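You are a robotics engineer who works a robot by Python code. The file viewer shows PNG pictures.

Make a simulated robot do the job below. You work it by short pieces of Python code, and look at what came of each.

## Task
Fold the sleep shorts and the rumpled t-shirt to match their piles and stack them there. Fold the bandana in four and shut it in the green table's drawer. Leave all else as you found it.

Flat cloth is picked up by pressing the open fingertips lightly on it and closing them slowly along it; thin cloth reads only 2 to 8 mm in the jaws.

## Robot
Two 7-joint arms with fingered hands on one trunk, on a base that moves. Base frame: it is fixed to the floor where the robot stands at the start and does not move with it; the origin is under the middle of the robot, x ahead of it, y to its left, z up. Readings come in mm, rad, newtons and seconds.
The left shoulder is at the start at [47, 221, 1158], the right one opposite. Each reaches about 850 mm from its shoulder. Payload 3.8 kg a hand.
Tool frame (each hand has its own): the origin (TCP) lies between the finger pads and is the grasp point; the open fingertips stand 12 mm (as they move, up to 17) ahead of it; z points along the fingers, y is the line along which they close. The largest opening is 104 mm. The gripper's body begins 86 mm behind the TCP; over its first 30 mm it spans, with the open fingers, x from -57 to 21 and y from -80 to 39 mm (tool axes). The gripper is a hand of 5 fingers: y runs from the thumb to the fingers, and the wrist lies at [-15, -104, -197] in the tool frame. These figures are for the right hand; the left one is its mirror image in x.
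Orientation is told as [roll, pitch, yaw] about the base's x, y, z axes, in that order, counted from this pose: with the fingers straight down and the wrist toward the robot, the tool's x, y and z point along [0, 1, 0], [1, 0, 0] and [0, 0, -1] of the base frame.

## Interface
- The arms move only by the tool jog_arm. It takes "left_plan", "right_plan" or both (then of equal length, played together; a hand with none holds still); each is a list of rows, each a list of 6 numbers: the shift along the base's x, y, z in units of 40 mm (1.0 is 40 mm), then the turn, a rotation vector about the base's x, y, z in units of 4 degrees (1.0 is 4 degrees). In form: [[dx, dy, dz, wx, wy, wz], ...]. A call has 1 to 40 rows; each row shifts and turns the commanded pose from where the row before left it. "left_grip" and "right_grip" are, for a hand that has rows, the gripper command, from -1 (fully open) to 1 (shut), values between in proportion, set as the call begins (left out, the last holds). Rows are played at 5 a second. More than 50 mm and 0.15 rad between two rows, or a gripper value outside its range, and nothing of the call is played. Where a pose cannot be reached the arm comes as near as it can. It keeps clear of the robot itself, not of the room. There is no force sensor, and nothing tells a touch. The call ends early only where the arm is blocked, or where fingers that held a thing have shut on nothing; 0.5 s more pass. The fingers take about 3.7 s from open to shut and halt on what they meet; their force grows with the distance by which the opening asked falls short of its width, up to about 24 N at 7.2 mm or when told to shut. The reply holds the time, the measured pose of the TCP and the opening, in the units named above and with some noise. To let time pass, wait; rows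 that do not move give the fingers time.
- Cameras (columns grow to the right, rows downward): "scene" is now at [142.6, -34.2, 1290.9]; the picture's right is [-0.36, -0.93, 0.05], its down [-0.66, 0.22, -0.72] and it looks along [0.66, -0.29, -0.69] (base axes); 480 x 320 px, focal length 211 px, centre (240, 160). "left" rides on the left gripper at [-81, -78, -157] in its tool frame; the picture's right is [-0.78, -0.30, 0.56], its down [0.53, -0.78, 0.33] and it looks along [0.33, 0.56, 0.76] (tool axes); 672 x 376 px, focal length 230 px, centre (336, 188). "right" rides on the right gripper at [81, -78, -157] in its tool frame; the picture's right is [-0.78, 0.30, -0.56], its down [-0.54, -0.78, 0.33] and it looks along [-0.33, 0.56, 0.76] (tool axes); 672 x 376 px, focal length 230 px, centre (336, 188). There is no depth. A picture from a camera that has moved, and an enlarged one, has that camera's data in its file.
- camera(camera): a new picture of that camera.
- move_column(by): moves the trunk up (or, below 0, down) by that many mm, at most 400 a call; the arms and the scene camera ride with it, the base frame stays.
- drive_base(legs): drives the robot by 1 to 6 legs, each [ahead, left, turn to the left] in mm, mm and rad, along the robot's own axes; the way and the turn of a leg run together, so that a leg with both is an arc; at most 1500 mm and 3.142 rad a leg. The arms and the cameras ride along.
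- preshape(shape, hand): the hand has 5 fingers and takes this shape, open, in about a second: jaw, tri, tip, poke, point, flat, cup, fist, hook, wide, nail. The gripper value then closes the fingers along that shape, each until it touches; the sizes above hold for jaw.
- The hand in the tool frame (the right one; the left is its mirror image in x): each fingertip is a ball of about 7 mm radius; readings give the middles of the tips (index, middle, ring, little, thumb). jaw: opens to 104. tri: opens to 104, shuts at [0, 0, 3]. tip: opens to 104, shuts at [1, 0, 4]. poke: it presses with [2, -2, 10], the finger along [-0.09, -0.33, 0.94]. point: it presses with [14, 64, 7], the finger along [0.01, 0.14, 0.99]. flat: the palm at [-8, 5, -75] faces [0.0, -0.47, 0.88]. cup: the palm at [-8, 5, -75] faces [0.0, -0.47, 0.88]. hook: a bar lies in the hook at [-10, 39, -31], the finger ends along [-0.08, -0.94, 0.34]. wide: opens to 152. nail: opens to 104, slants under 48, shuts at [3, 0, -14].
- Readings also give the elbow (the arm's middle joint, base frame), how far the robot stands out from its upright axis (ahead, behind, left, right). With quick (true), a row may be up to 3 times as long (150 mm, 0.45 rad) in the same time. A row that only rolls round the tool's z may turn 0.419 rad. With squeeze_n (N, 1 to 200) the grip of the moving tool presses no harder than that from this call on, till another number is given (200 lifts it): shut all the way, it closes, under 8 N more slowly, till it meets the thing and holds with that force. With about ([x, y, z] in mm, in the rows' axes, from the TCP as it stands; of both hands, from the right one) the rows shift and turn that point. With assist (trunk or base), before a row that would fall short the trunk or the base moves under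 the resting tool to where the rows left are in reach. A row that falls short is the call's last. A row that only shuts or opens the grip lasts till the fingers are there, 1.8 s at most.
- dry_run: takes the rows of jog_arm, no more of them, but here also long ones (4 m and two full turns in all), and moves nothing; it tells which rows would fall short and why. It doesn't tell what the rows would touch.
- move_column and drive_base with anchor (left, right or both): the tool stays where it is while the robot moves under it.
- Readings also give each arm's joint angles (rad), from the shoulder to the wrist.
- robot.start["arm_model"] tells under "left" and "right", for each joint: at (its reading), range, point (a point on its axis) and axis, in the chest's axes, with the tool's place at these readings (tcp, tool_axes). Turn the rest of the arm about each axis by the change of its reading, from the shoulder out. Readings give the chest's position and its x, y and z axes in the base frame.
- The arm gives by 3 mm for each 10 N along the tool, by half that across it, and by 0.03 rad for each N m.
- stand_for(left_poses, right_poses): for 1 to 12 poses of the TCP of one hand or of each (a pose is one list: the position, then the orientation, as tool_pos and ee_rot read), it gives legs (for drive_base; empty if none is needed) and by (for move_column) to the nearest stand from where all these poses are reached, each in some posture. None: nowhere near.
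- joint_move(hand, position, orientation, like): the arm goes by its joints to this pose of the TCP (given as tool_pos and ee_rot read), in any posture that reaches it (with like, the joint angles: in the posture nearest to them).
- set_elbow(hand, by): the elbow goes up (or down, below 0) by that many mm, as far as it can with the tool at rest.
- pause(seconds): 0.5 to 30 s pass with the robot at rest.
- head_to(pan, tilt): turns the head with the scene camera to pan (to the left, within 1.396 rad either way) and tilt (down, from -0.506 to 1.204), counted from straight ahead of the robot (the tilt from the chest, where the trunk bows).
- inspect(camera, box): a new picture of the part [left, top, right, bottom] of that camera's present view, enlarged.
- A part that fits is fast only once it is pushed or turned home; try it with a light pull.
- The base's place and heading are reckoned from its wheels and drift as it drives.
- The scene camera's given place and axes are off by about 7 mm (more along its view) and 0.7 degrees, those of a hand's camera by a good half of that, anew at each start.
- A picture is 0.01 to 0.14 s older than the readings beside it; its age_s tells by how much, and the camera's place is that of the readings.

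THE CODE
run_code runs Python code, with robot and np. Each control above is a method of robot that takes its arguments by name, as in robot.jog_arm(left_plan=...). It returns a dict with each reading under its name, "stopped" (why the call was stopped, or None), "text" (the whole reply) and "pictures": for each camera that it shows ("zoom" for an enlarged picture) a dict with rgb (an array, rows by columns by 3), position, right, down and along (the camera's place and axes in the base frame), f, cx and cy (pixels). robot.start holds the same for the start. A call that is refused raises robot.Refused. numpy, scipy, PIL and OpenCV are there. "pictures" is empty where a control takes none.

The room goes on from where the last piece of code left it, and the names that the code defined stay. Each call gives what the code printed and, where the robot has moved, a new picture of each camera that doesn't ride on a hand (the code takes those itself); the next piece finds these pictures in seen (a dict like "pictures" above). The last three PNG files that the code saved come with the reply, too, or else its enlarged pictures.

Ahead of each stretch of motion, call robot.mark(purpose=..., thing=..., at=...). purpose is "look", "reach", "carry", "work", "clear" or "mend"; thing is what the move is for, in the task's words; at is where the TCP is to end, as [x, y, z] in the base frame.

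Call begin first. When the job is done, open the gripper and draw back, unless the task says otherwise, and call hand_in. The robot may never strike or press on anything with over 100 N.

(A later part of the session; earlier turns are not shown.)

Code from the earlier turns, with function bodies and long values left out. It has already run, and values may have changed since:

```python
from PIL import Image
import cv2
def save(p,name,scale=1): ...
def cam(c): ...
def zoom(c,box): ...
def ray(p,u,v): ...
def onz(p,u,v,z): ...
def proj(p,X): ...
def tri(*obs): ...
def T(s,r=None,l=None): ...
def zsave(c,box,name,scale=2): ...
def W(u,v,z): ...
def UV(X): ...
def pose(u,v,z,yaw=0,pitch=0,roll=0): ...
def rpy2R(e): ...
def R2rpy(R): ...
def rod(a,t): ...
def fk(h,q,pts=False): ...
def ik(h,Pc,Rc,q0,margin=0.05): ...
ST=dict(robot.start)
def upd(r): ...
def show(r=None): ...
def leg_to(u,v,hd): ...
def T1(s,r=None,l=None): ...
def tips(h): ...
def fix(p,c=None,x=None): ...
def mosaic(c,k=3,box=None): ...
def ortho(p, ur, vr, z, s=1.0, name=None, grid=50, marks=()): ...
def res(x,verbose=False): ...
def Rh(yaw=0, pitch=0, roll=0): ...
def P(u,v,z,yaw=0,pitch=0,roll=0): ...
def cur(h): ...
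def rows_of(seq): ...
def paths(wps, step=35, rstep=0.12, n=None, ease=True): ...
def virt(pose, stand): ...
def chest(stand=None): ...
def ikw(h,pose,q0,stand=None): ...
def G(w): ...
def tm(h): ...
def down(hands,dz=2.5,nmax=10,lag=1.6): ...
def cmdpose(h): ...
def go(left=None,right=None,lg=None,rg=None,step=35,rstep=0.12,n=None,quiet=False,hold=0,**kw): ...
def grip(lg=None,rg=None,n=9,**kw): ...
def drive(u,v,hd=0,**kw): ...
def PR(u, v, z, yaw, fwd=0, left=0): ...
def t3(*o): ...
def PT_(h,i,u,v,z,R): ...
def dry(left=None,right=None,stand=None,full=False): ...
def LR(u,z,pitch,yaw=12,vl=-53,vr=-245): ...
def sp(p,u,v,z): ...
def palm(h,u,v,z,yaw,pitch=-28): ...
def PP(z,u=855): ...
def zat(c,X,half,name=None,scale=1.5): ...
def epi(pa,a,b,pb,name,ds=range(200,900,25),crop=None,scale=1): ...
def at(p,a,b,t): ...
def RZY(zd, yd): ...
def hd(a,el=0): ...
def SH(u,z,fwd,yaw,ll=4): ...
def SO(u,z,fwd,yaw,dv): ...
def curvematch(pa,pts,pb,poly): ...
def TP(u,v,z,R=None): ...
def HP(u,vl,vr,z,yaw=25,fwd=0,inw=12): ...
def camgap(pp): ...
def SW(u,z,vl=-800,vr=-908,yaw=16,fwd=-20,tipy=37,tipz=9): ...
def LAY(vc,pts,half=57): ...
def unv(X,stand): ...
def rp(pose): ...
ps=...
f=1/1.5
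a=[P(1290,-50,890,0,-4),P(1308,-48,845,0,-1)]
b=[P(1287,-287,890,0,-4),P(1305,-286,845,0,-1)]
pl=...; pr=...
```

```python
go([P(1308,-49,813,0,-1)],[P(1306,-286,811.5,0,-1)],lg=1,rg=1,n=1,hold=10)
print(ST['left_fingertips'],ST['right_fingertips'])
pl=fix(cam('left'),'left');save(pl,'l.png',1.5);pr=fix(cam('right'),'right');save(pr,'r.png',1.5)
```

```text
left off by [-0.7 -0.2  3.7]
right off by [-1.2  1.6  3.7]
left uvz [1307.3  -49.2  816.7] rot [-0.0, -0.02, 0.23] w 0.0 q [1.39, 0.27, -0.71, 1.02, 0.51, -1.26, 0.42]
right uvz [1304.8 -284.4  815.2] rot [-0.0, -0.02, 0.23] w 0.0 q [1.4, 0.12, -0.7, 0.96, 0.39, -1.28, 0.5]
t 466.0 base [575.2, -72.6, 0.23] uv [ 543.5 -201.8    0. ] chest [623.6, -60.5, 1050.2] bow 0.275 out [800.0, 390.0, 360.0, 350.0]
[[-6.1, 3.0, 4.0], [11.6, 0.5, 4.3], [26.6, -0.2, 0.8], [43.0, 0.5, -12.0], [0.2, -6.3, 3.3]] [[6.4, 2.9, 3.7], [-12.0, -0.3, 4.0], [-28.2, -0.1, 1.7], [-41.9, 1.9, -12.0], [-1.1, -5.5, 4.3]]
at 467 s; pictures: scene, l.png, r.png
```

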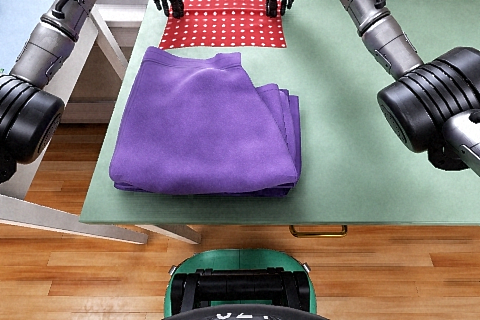

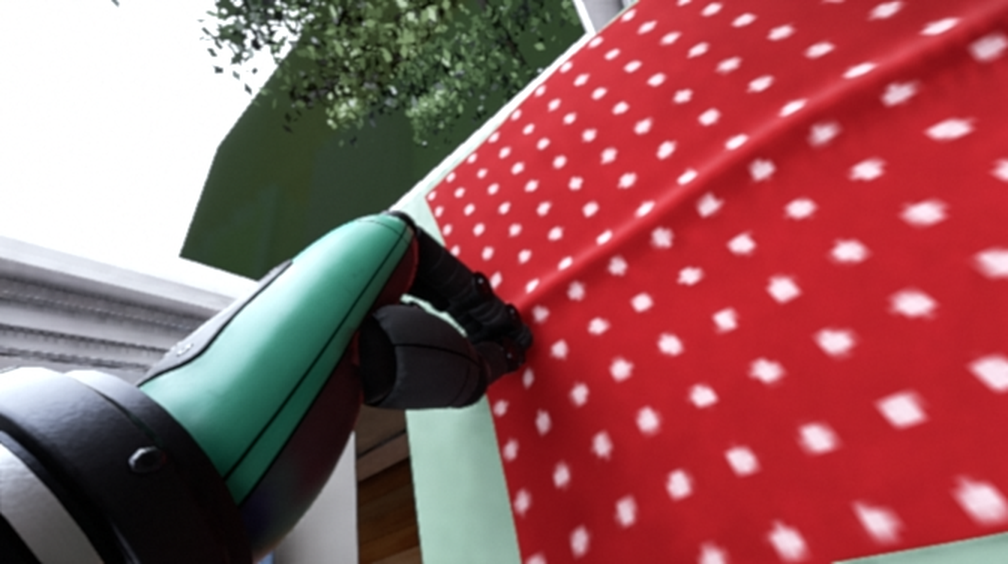

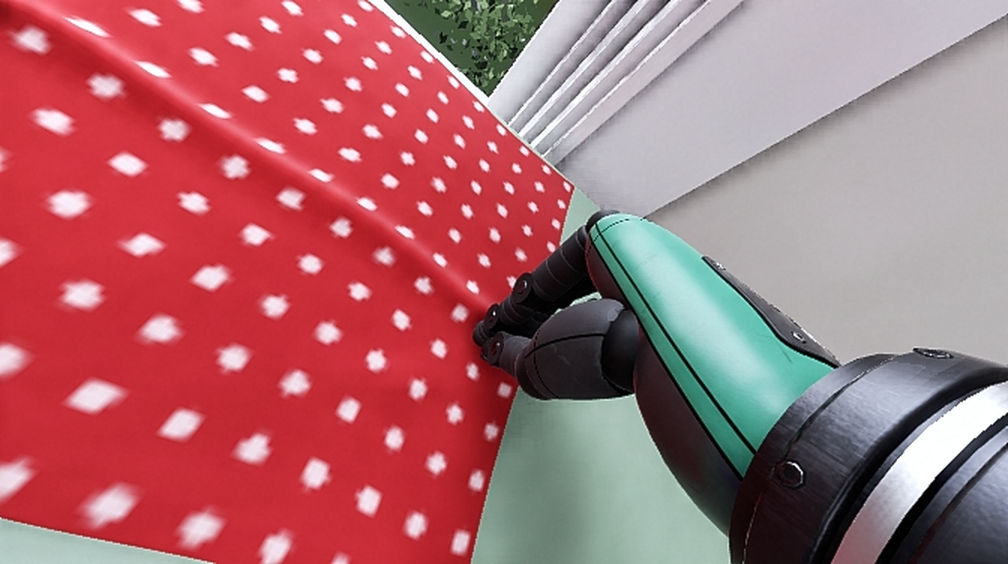

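```python
robot.mark(purpose='work',thing='bandana',at=list(W(1300,-286,980)))
go([P(1307,-48,850,0,-1),P(1304,-48,885,0,-3)],[P(1305,-287,850,0,-1),P(1303,-287,885,0,-3)],step=12)
print(ST['left_fingertips'],ST['right_fingertips'])
pl=fix(cam('left'),'left');save(pl,'l.png',1.5);pr=fix(cam('right'),'right');save(pr,'r.png',1.5)
```

```text
left uvz [1304.1  -47.7  884.7] rot [-0.0, -0.05, 0.23] w 0.0 q [1.46, 0.28, -0.67, 1.1, 0.52, -1.38, 0.42]
right uvz [1303.4 -286.7  885.3] rot [-0.0, -0.05, 0.23] w 0.0 q [1.48, 0.13, -0.67, 1.03, 0.4, -1.4, 0.49]
t 469.9 base [575.2, -72.6, 0.23] uv [ 543.5 -201.8    0. ] chest [625.5, -60.0, 1050.1] bow 0.276 out [800.0, 390.0, 360.0, 350.0]
[[-6.7, 4.4, 3.3], [11.2, 3.7, 4.6], [26.8, 3.8, 0.8], [43.6, 4.8, -11.7], [0.9, -4.1, 0.5]] [[6.8, 4.3, 4.3], [-11.2, 1.9, 3.9], [-27.0, 3.8, 1.0], [-42.1, 5.3, -11.8], [-0.9, -2.1, 1.1]]
at 470 s; pictures: scene, l.png, r.png
```

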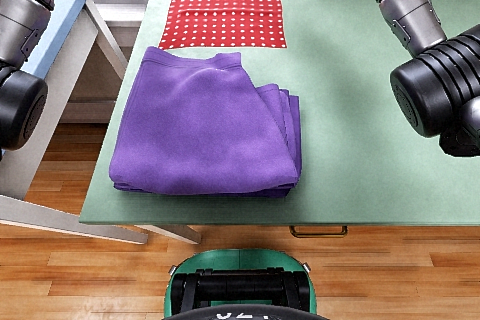

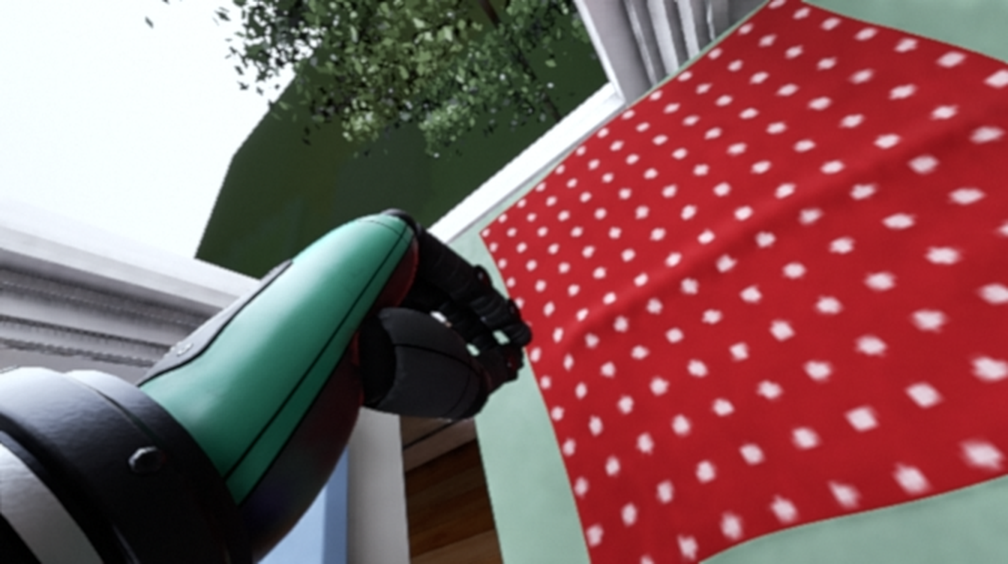

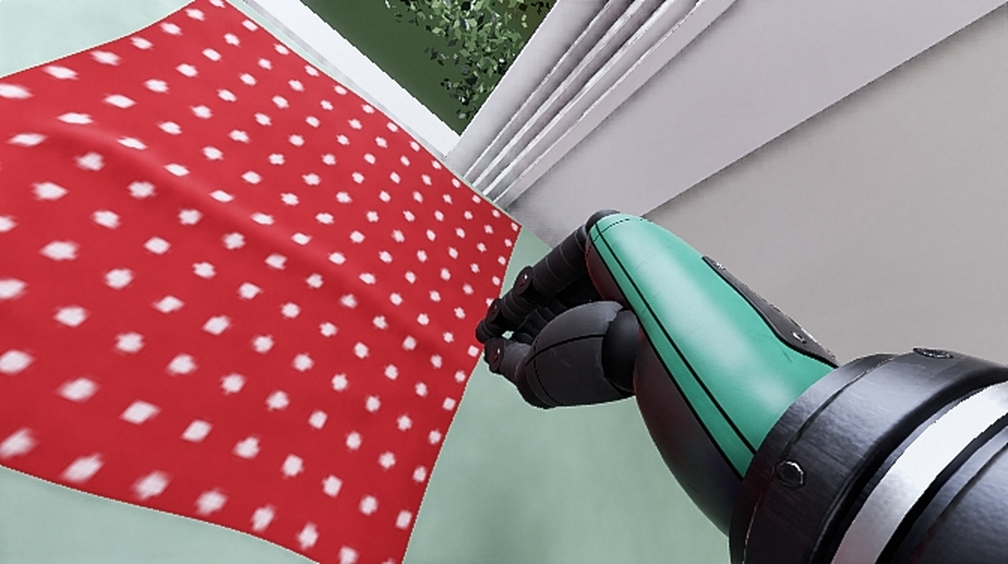

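```python
pl=mosaic('left',2);pr=mosaic('right',2)
ortho(pl,(1100,1500),(-370,40),805,0.6,'o.png');ortho(pr,(1100,1500),(-370,40),805,0.6,'o2.png')
Image.fromarray(np.hstack([np.array(Image.open(n)) for n in('o.png','o2.png')])).save('oo.png')
zl=zat('left',W(1305,-70,810),70,'l.png',1.4);zr=zat('right',W(1305,-270,810),70,'r.png',1.4)
```

```text
at 470 s; pictures: oo.png, l.png, r.png
```

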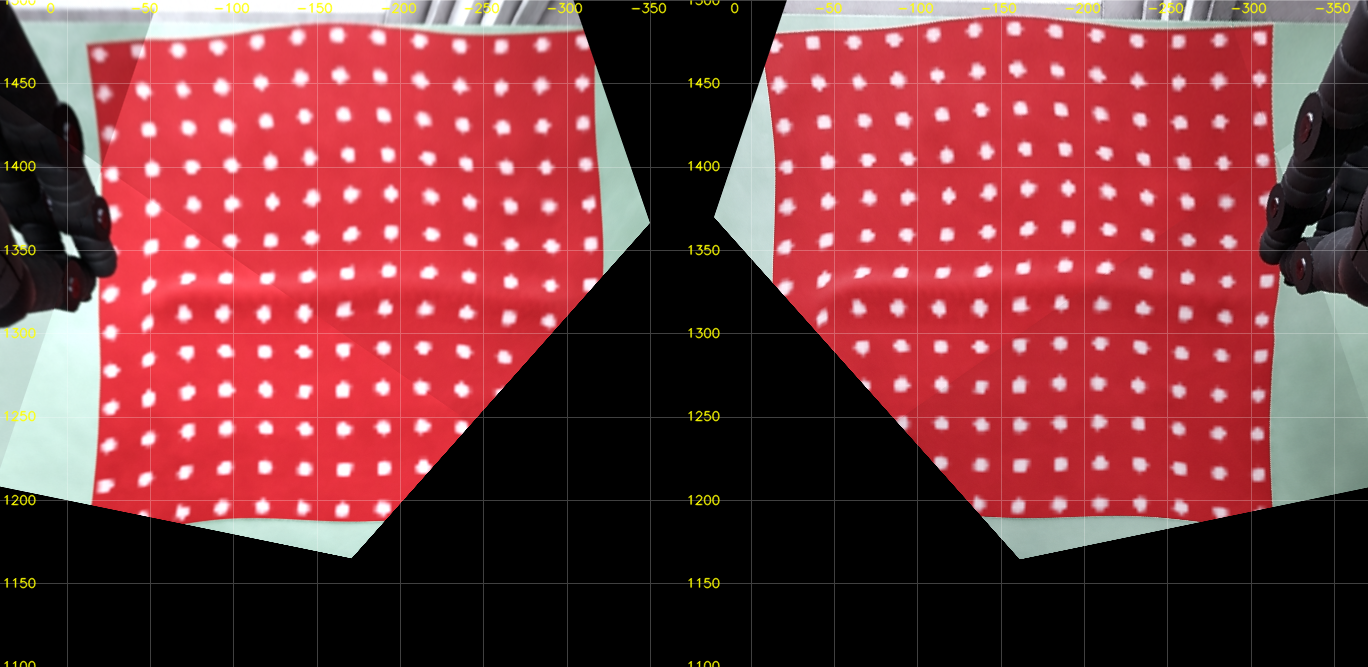

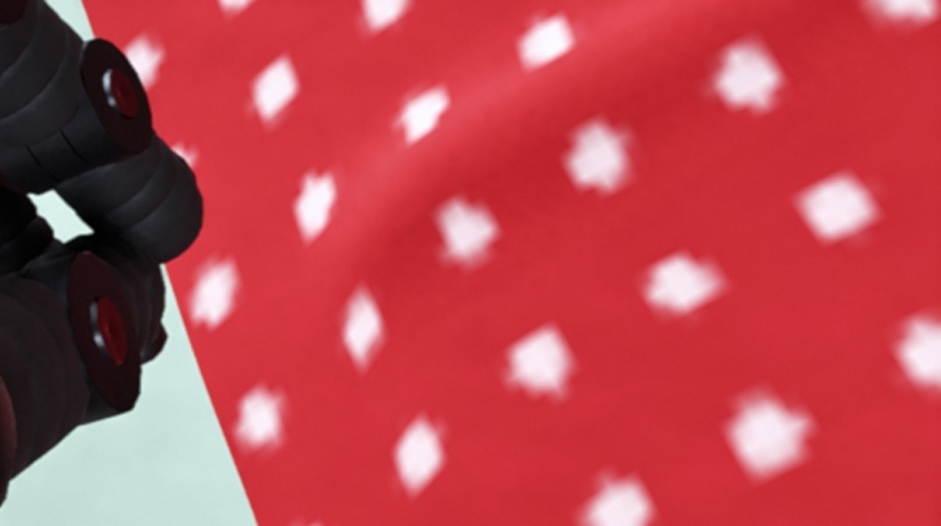

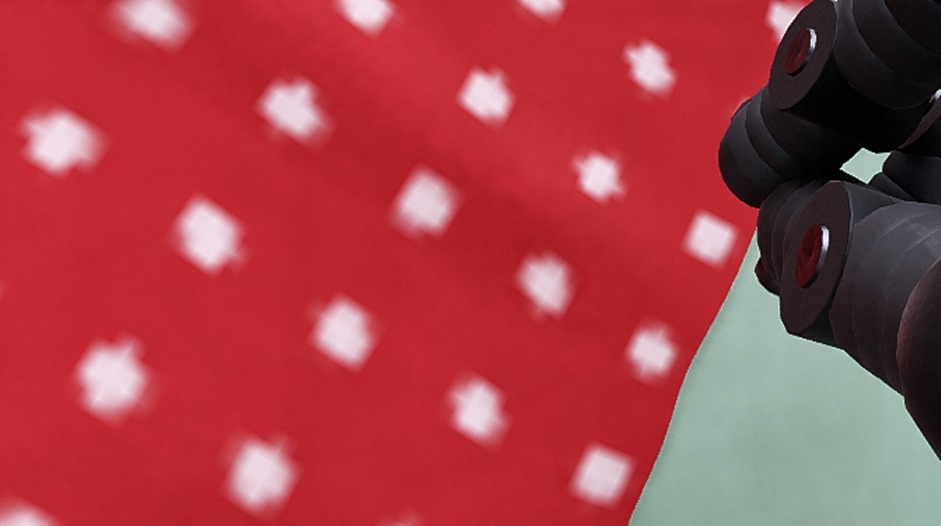

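```python
pt=1.6
a=[P(1330,-50,850,0,pt),P(1330,-50,824,0,pt)];b=[P(1331,-284,850,0,pt),P(1331,-284,824,0,pt)]
if dry(a+[P(1330,-50,810,0,pt)],b+[P(1331,-284,810,0,pt)]):
    robot.mark(purpose='mend',thing='bandana',at=list(W(1331,-284,814)))
    go(a,b,lg=G(64),rg=G(64),n=12,hold=1,quiet=True)
    go([P(1330,-50,812,0,pt)],[P(1331,-284,811,0,pt)],step=5,hold=1)
    print('elbows',UV(ST['left_elbow']),UV(ST['right_elbow']));print(tm('left'));print(tm('right'))
    print(ST['left_fingertips'],ST['right_fingertips'],ST['left_ee_rot'],ST['right_ee_rot'])
    zl=zat('left',W(1330,-60,810),90,'l.png',1.4);zr=zat('right',W(1331,-274,810),90,'r.png',1.4)
```

```text
every row is in reach
left off by [0.6 0.  4.3]
right off by [0.2 0.3 3.3]
left uvz [1330.6  -50.   816.3] rot [-0.0, 0.01, 0.23] w 63.5 q [1.5, 0.16, -0.68, 0.73, 0.52, -1.19, 0.33]
right uvz [1331.2 -283.7  814.3] rot [-0.0, 0.02, 0.23] w 62.3 q [1.56, -0.02, -0.66, 0.58, 0.41, -1.16, 0.39]
t 474.1 base [575.2, -72.6, 0.23] uv [ 543.5 -201.8    0. ] chest [623.8, -60.7, 1050.4] bow 0.274 out [860.0, 390.0, 340.0, 350.0]
elbows [914.8  47.8 963.9] [ 919.6 -398.1  979. ]
[array([1369.3,  -56.2,  812.1]), array([1368.6,  -38.9,  813. ]), array([1370.1,  -23. ,  814.1]), array([1373.1,   -7.2,  827.6]), array([1290.4,  -50.4,  813.7])]
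[array([1370.5, -277.5,  810.1]), array([1370.2, -294.8,  810.2]), array([1371.4, -310.3,  814.3]), array([1372.9, -325.2,  825.5]), array([1290.6, -283.8,  812. ])]
[[-6.1, 38.7, 3.7], [11.2, 38.0, 2.7], [27.1, 39.4, 1.6], [42.9, 42.2, -12.0], [-0.5, -40.2, 3.2]] [[6.2, 39.4, 3.5], [-11.1, 39.1, 3.4], [-26.6, 40.2, -0.6], [-41.6, 41.4, -11.8], [0.0, -40.5, 3.0]] [-0.003, 0.014, 0.227] [-0.003, 0.018, 0.232]
at 474 s; pictures: scene, l.png, r.png
```

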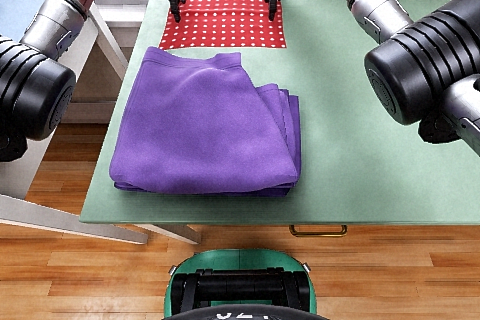

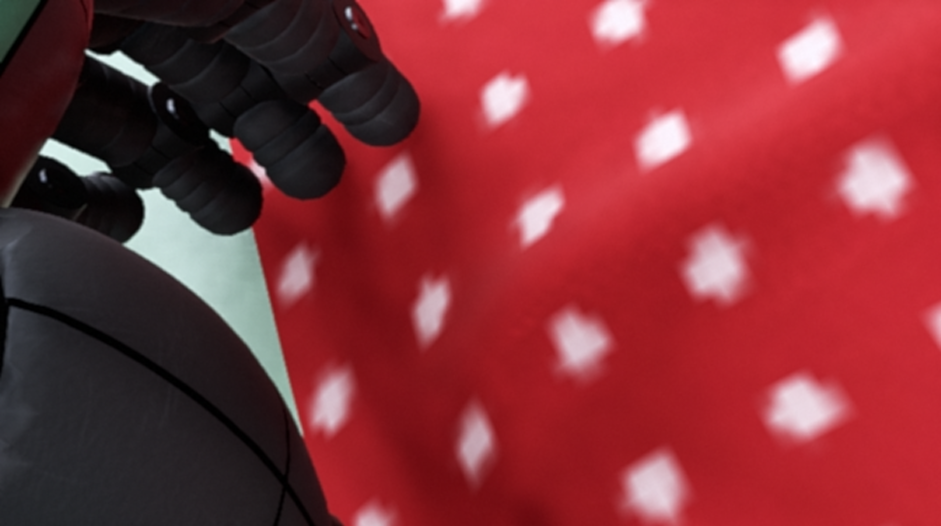

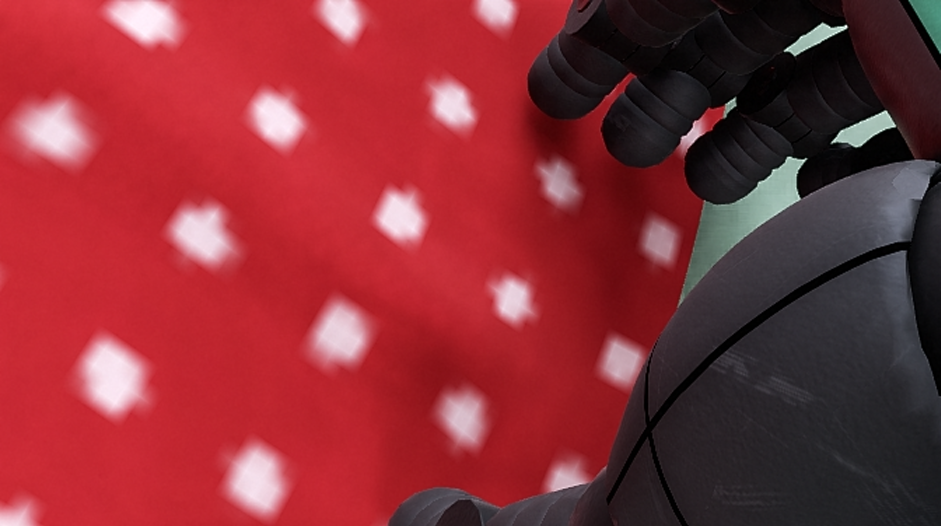

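```python
def dots(p,ur,vr,z=805,s=0.5):
    im=ortho(p,ur,vr,z,s).astype(int)
    red=(im[...,0]>110)&(im[...,0]>1.8*im[...,1])
    wh=((im[...,1]>95)&(im[...,0]>im[...,1]+4)&(im[...,0]>140)).astype(np.uint8)
    n,lab,st,ce=cv2.connectedComponentsWithStats(wh)
    return np.array([(ur[1]-c[1]*s,vr[1]-c[0]*s) for c,a in zip(ce[1:],st[1:,4]) if 80<a<1200])
def col(D,v,tol=11): 
    d=D[np.abs(D[:,1]-v)<tol];return np.round(np.sort(d[:,0]),1)
def rep():
    pl=fix(cam('left'),'left');pr=fix(cam('right'),'right')
    print('L',col(dots(pl,(1170,1500),(-200,0)),-98));print('R',col(dots(pr,(1170,1500),(-330,-130)),-238))
    return pl,pr
rep()
go([P(1330,-50,811.5,0,1.0)],[P(1331,-284,810,0,1.0)],lg=G(46),rg=G(46),n=1,hold=3)
print(tm('left'));print(tm('right'))
pl,pr=rep();save(pl,'l.png',1.5);save(pr,'r.png',1.5)
```

```text
L [1220.3 1243.1 1266.4 1289.6 1312.1 1333.5 1356.1 1378.4 1401.7 1425.
 1448.9]
R [1222.2 1246.2 1269.  1292.3 1315.4 1337.3 1359.6 1382.3 1405.6 1429.3
 1452.7 1477. ]
left off by [ 0.8 -0.3  4.7]
right off by [0.5 0.3 2.5]
left uvz [1330.8  -50.3  816.2] rot [-0.0, 0.01, 0.23] w 43.7 q [1.5, 0.16, -0.68, 0.75, 0.52, -1.19, 0.33]
right uvz [1331.5 -283.7  812.5] rot [-0.0, 0.01, 0.23] w 30.4 q [1.54, -0.01, -0.67, 0.6, 0.4, -1.16, 0.4]
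t 475.4 base [575.3, -72.6, 0.23] uv [ 543.6 -201.8    0. ] chest [624.7, -60.6, 1050.4] bow 0.275 out [850.0, 390.0, 340.0, 350.0]
[array([1358.8,  -56.4,  811.9]), array([1360.8,  -40.1,  812.8]), array([1359.8,  -23.4,  814.7]), array([1362.5,   -8. ,  828.1]), array([1303.7,  -50.6,  812.8])]
[array([1348.2, -278.4,  810.5]), array([1354. , -294.9,  809.8]), array([1354.5, -310.3,  812.6]), array([1356.2, -326.2,  824.7]), array([1325.9, -281.7,  814.9])]
L [1218.7 1240.7 1264.  1287.3 1310.7 1324.6 1347.6 1365.6 1388.5 1412.1
 1436.5]
R [1221.1 1243.8 1266.4 1289.9 1313.3 1340.8 1361.7 1385.3 1409.  1432.7
 1456.7]
at 476 s; pictures: scene, l.png, r.png
```

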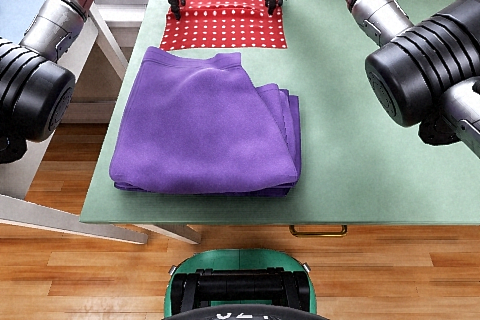

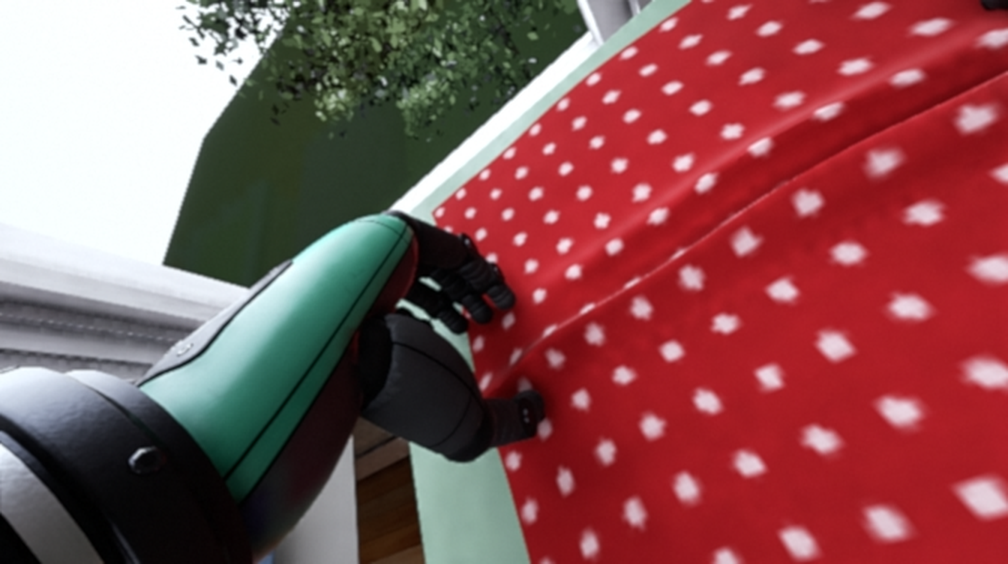

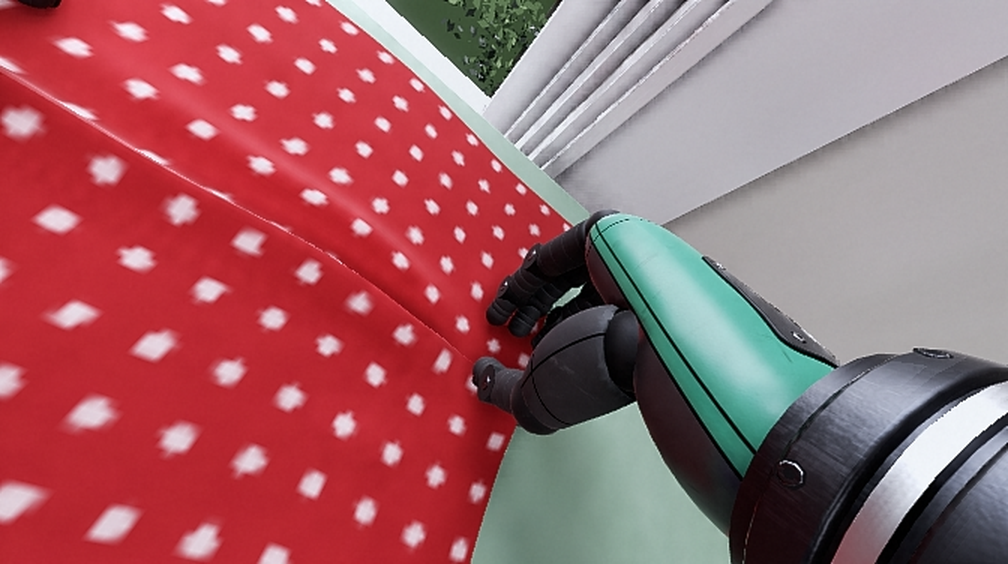

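```python
print(ST['left_fingertips'],ST['right_fingertips'],ST['left_grip_width'],ST['right_grip_width'])
zl=zat('left',W(1315,-60,810),90,'l.png',1.4);zr=zat('right',W(1320,-274,810),90,'r.png',1.4)
z=zat('scene',W(1300,-170,810),80,'s.png',2.4)
```

```text
[[-6.0, 28.1, 4.1], [10.3, 30.0, 3.1], [27.0, 29.0, 1.2], [42.4, 31.5, -12.3], [-0.4, -27.0, 3.6]] [[5.3, 16.7, 1.8], [-11.2, 22.5, 2.5], [-26.6, 23.0, -0.2], [-42.6, 24.5, -12.3], [2.0, -5.6, -2.4]] 43.7 30.4
at 476 s; pictures: l.png, r.png, s.png
```

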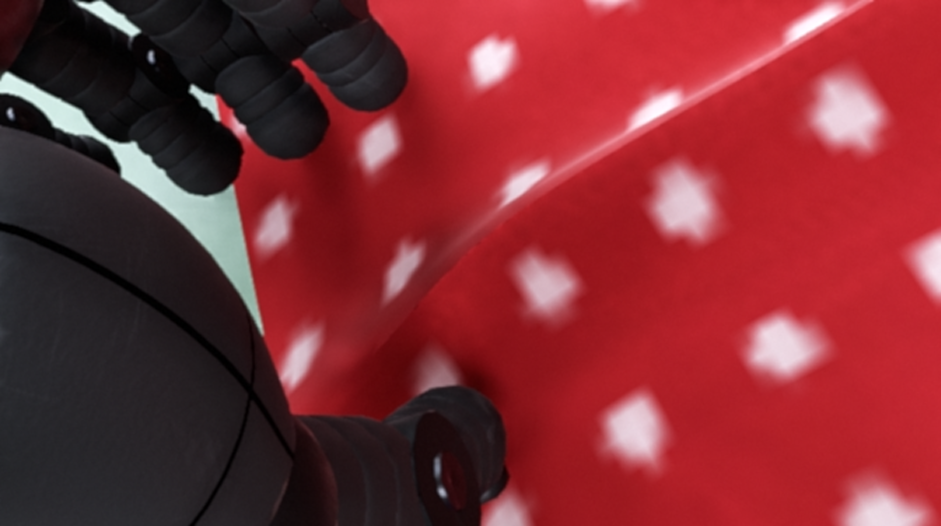

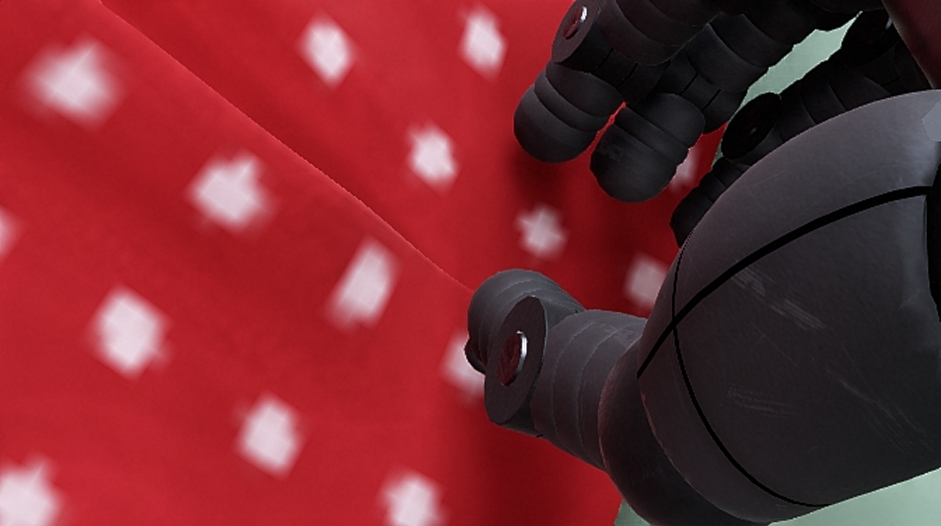

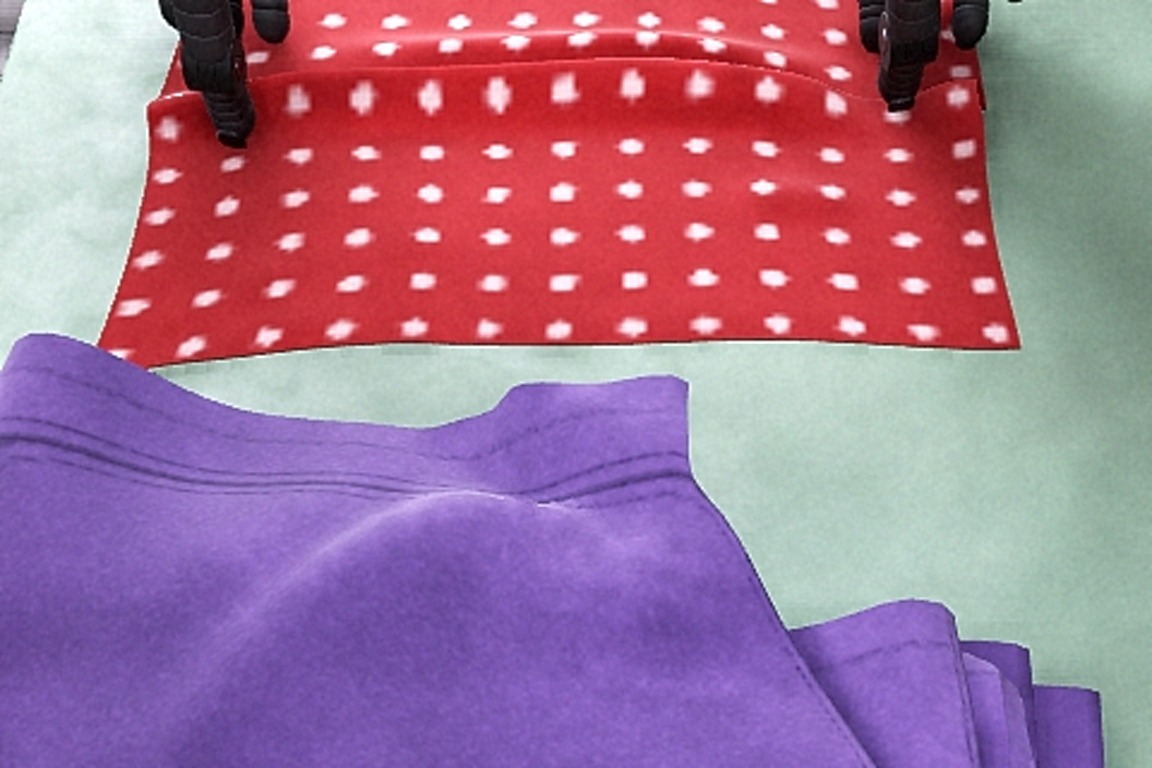

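```python
robot.mark(purpose='mend',thing='bandana',at=list(W(1320,-284,812)))
go(right=[P(1329,-284,822,0,0.4)],n=2,quiet=True)
go(right=[P(1321,-284,823,0,0.3)],rg=G(52),n=2,hold=3,quiet=True)
go([P(1330,-50,812.5,0,0.2)],[P(1321,-284,811.5,0,0.2)],n=3,hold=1)
print(tm('left'));print(tm('right'));print(ST['left_fingertips'],ST['right_fingertips'],ST['left_ee_rot'],ST['right_ee_rot'])
zl=zat('left',W(1315,-60,810),90,'l.png',1.4);zr=zat('right',W(1310,-274,810),90,'r.png',1.4)
z=zat('scene',W(1300,-170,810),80,'s.png',2.4)
```

```text
left off by [ 0.2 -0.6  3.9]
right off by [1.5 0.2 2.3]
left uvz [1330.2  -50.6  816.4] rot [0.0, -0.0, 0.23] w 46.5 q [1.48, 0.17, -0.69, 0.78, 0.51, -1.19, 0.35]
right uvz [1322.5 -283.8  813.8] rot [-0.0, -0.0, 0.23] w 52.0 q [1.48, 0.04, -0.67, 0.76, 0.38, -1.22, 0.44]
t 480.4 base [575.2, -72.6, 0.23] uv [ 543.5 -201.8    0. ] chest [624.4, -60.7, 1050.5] bow 0.275 out [850.0, 390.0, 340.0, 350.0]
[array([1360.6,  -57.1,  812.9]), array([1360.9,  -39.6,  812.4]), array([1361.6,  -24.1,  814.8]), array([1362.9,   -8.1,  829.3]), array([1299.5,  -50.3,  813.3])]
[array([1355.9, -277.7,  809.6]), array([1355.3, -295.2,  810. ]), array([1356.4, -310.5,  814.2]), array([1357.3, -326.6,  825.7]), array([1288. , -284.1,  810. ])]
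[[-6.5, 30.4, 3.6], [11.0, 30.7, 4.1], [26.5, 31.4, 1.7], [42.5, 32.7, -12.8], [0.3, -30.7, 3.0]] [[6.0, 33.4, 4.3], [-11.5, 32.7, 3.9], [-26.8, 33.8, -0.2], [-42.9, 34.7, -11.6], [-0.2, -34.5, 3.7]] [0.0, -0.004, 0.229] [-0.004, -0.003, 0.232]
at 480 s; pictures: scene, l.png, r.png, s.png
```

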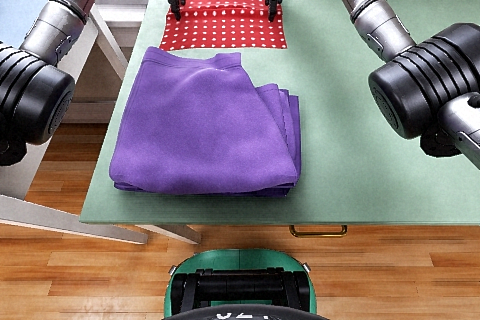

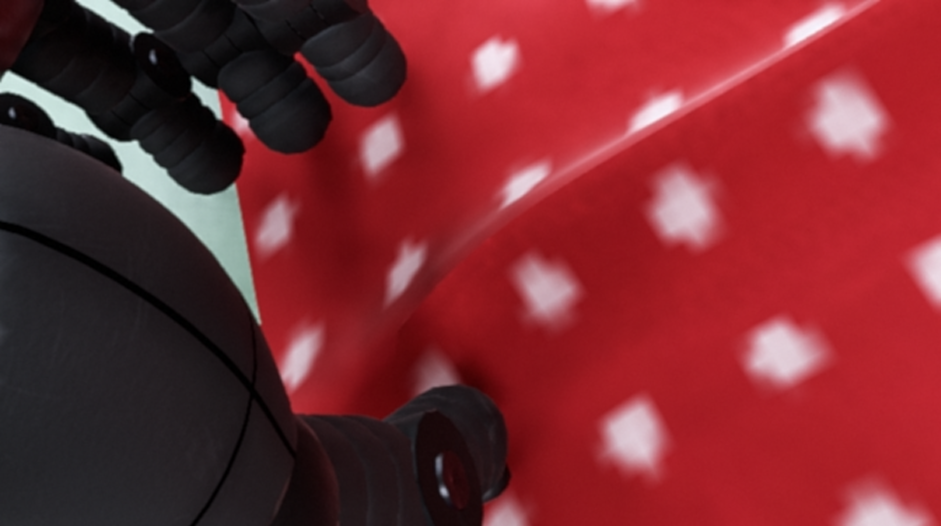

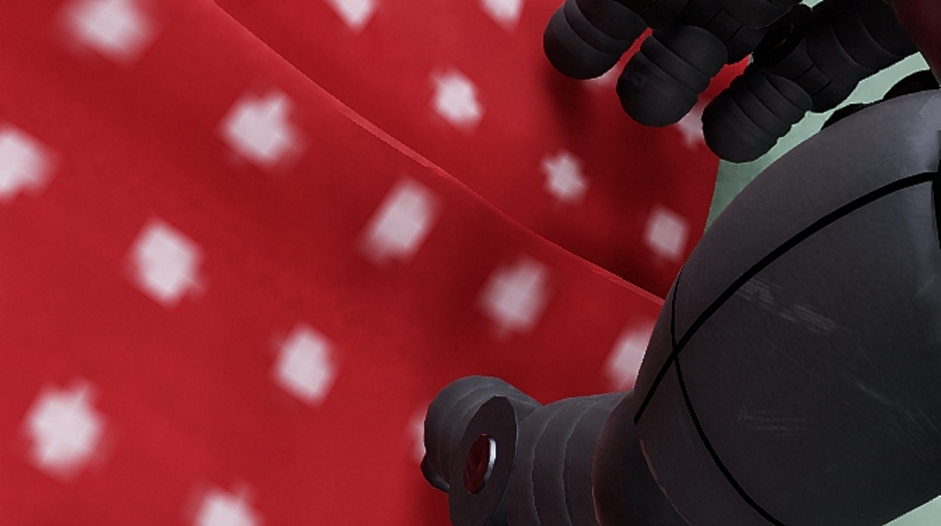

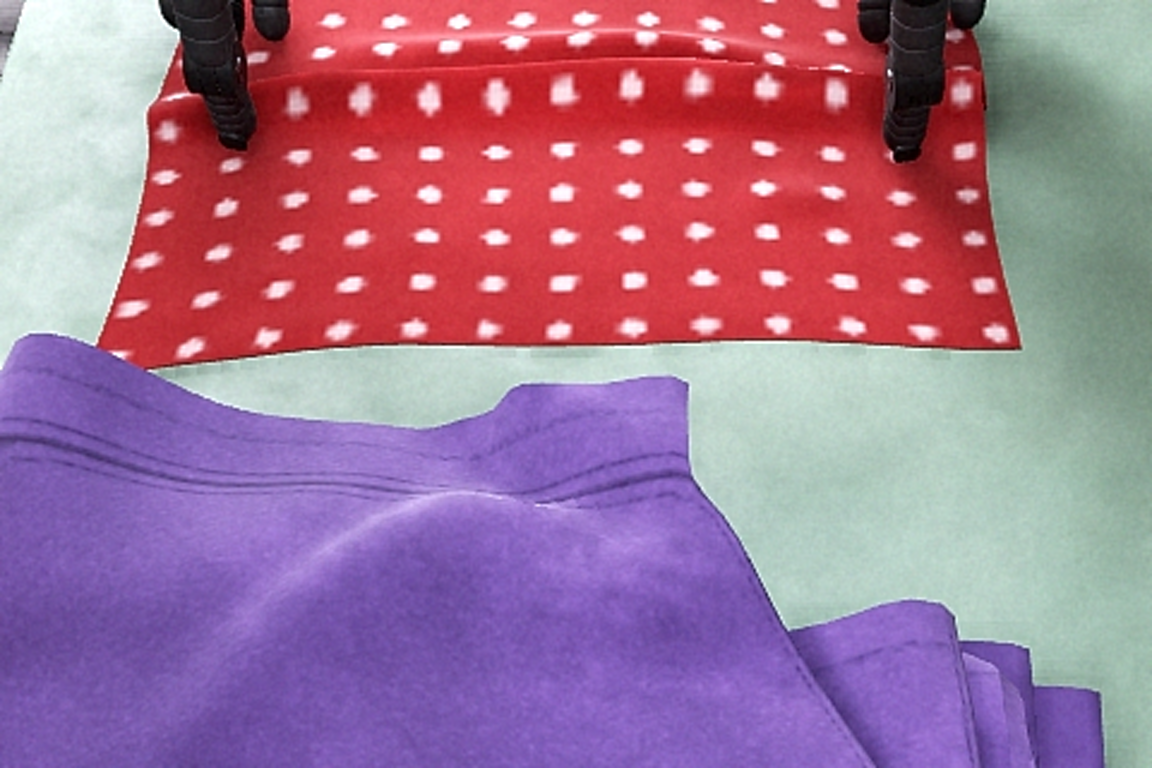

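```python
robot.mark(purpose='reach',thing='bandana',at=list(W(1321,-284,812)))
go([P(1328,-50,813.3,0,0.2)],[P(1321,-284,811.5,0,0.2)],lg=1,rg=1,n=1,hold=9,squeeze_n=7)
print(ST['left_fingertips'],ST['right_fingertips'],ST['left_ee_rot'],ST['right_ee_rot'])
zl=zat('left',W(1320,-60,810),90,'l.png',1.4);zr=zat('right',W(1315,-274,810),90,'r.png',1.4)
z=zat('scene',W(1300,-170,810),80,'s.png',2.4)
```

```text
left off by [-0.4 -0.3  3. ]
right off by [0.6 1.6 3.3]
left uvz [1327.6  -50.3  816.3] rot [-0.0, 0.0, 0.23] w 0.0 q [1.48, 0.18, -0.68, 0.79, 0.51, -1.2, 0.35]
right uvz [1321.6 -282.4  814.8] rot [-0.0, 0.0, 0.23] w 0.0 q [1.48, 0.04, -0.67, 0.75, 0.39, -1.22, 0.44]
t 482.9 base [575.2, -72.6, 0.23] uv [ 543.5 -201.8    0. ] chest [624.2, -60.6, 1050.4] bow 0.275 out [820.0, 390.0, 340.0, 350.0]
[[-5.8, 3.5, 3.7], [10.5, 2.6, 4.3], [26.8, -0.2, 1.3], [42.8, 2.0, -12.5], [-0.1, -11.2, 2.8]] [[5.8, 1.7, 4.2], [-11.1, 2.5, 4.3], [-27.4, 0.4, 1.4], [-41.2, 2.0, -13.3], [0.3, -12.8, 3.9]] [-0.002, 0.004, 0.23] [-0.002, 0.0, 0.234]
at 483 s; pictures: scene, l.png, r.png, s.png
```

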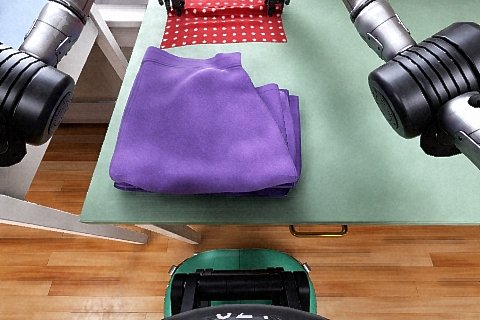

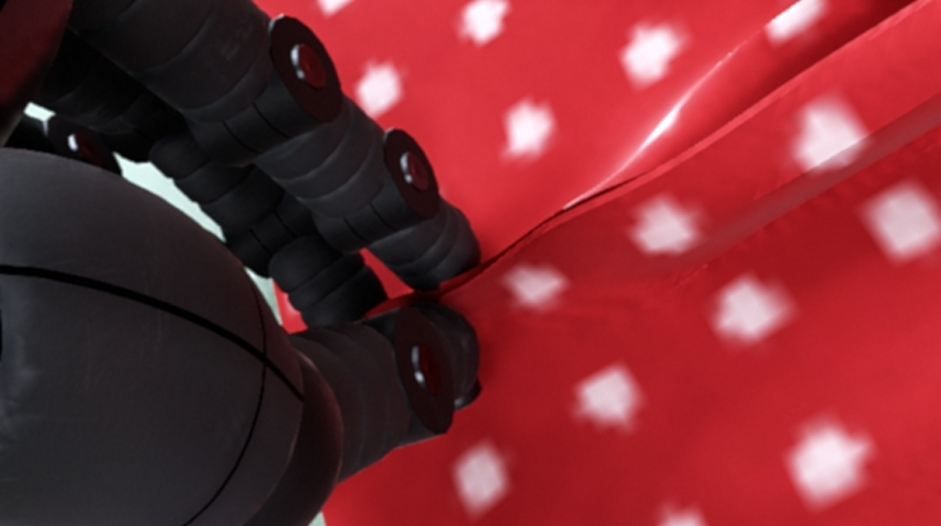

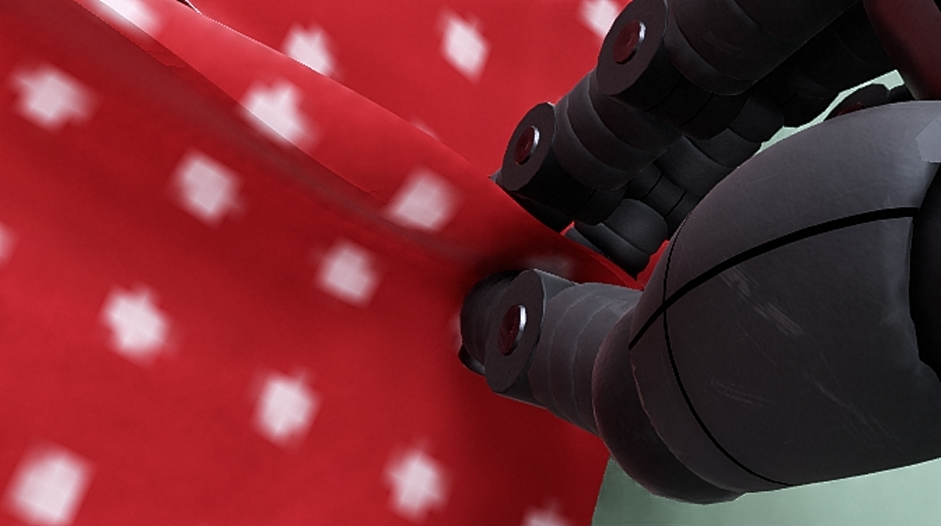

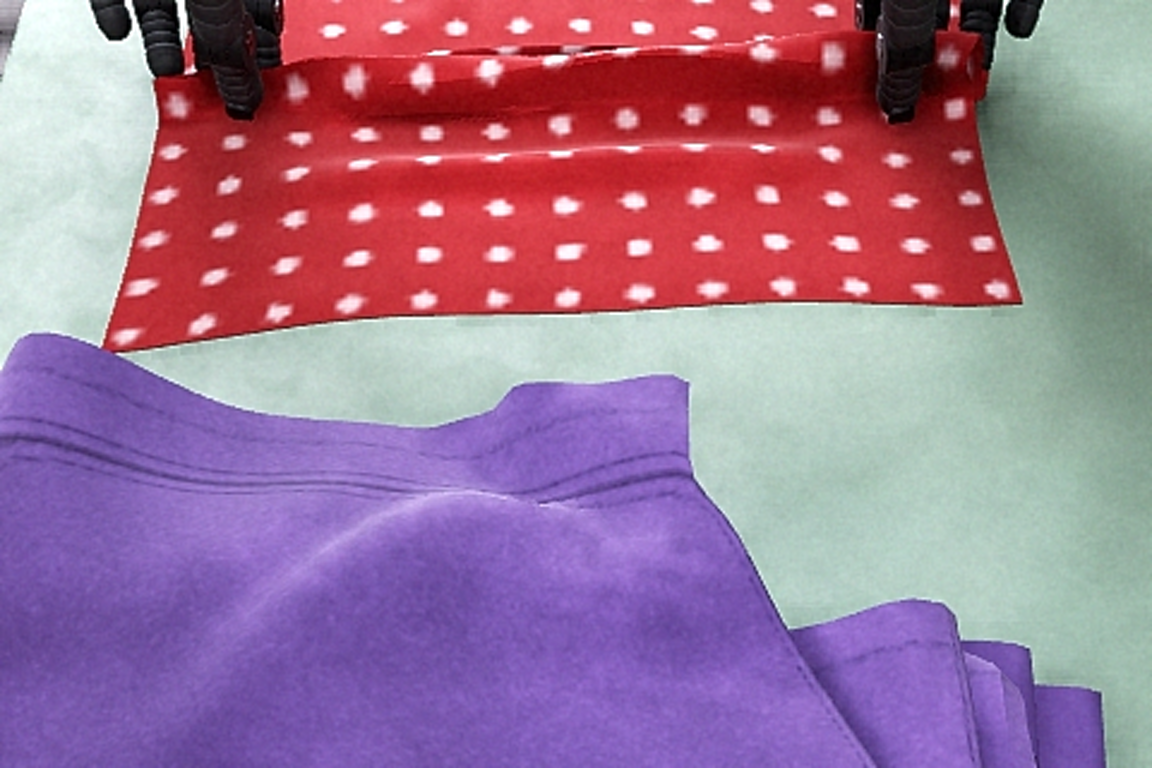

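```python
robot.mark(purpose='work',thing='bandana',at=list(W(1305,-285,900)))
go([P(1326,-49,845,0,0),P(1312,-48,900,0,-4)],[P(1322,-284,845,0,0),P(1312,-285,900,0,-4)],lg=1,rg=1,step=11,squeeze_n=14)
print(ST['left_fingertips'],ST['right_fingertips'])
z=zat('scene',W(1300,-170,850),90,'s.png',2.4)
pl=fix(cam('left'),'left');save(pl,'l.png',1.5);pr=fix(cam('right'),'right');save(pr,'r.png',1.5)
```

```text
left uvz [1312.6  -48.4  899.5] rot [-0.0, -0.07, 0.23] w 0.0 q [1.51, 0.27, -0.68, 1.05, 0.53, -1.36, 0.42]
right uvz [1312.5 -284.5  899.3] rot [-0.0, -0.06, 0.23] w 0.0 q [1.54, 0.11, -0.68, 0.96, 0.42, -1.38, 0.48]
t 486.0 base [575.3, -72.6, 0.23] uv [ 543.6 -201.8    0. ] chest [625.5, -60.0, 1050.0] bow 0.277 out [810.0, 390.0, 360.0, 350.0]
[[-5.8, 3.5, 3.7], [10.5, 2.6, 4.3], [26.8, -0.2, 1.3], [42.8, 2.0, -12.5], [0.7, -10.4, 3.4]] [[5.6, 1.8, 3.7], [-12.2, 2.2, 2.9], [-27.4, 0.4, 1.4], [-41.2, 2.0, -13.3], [-1.3, -12.0, 3.9]]
at 486 s; pictures: scene, s.png, l.png, r.png
```

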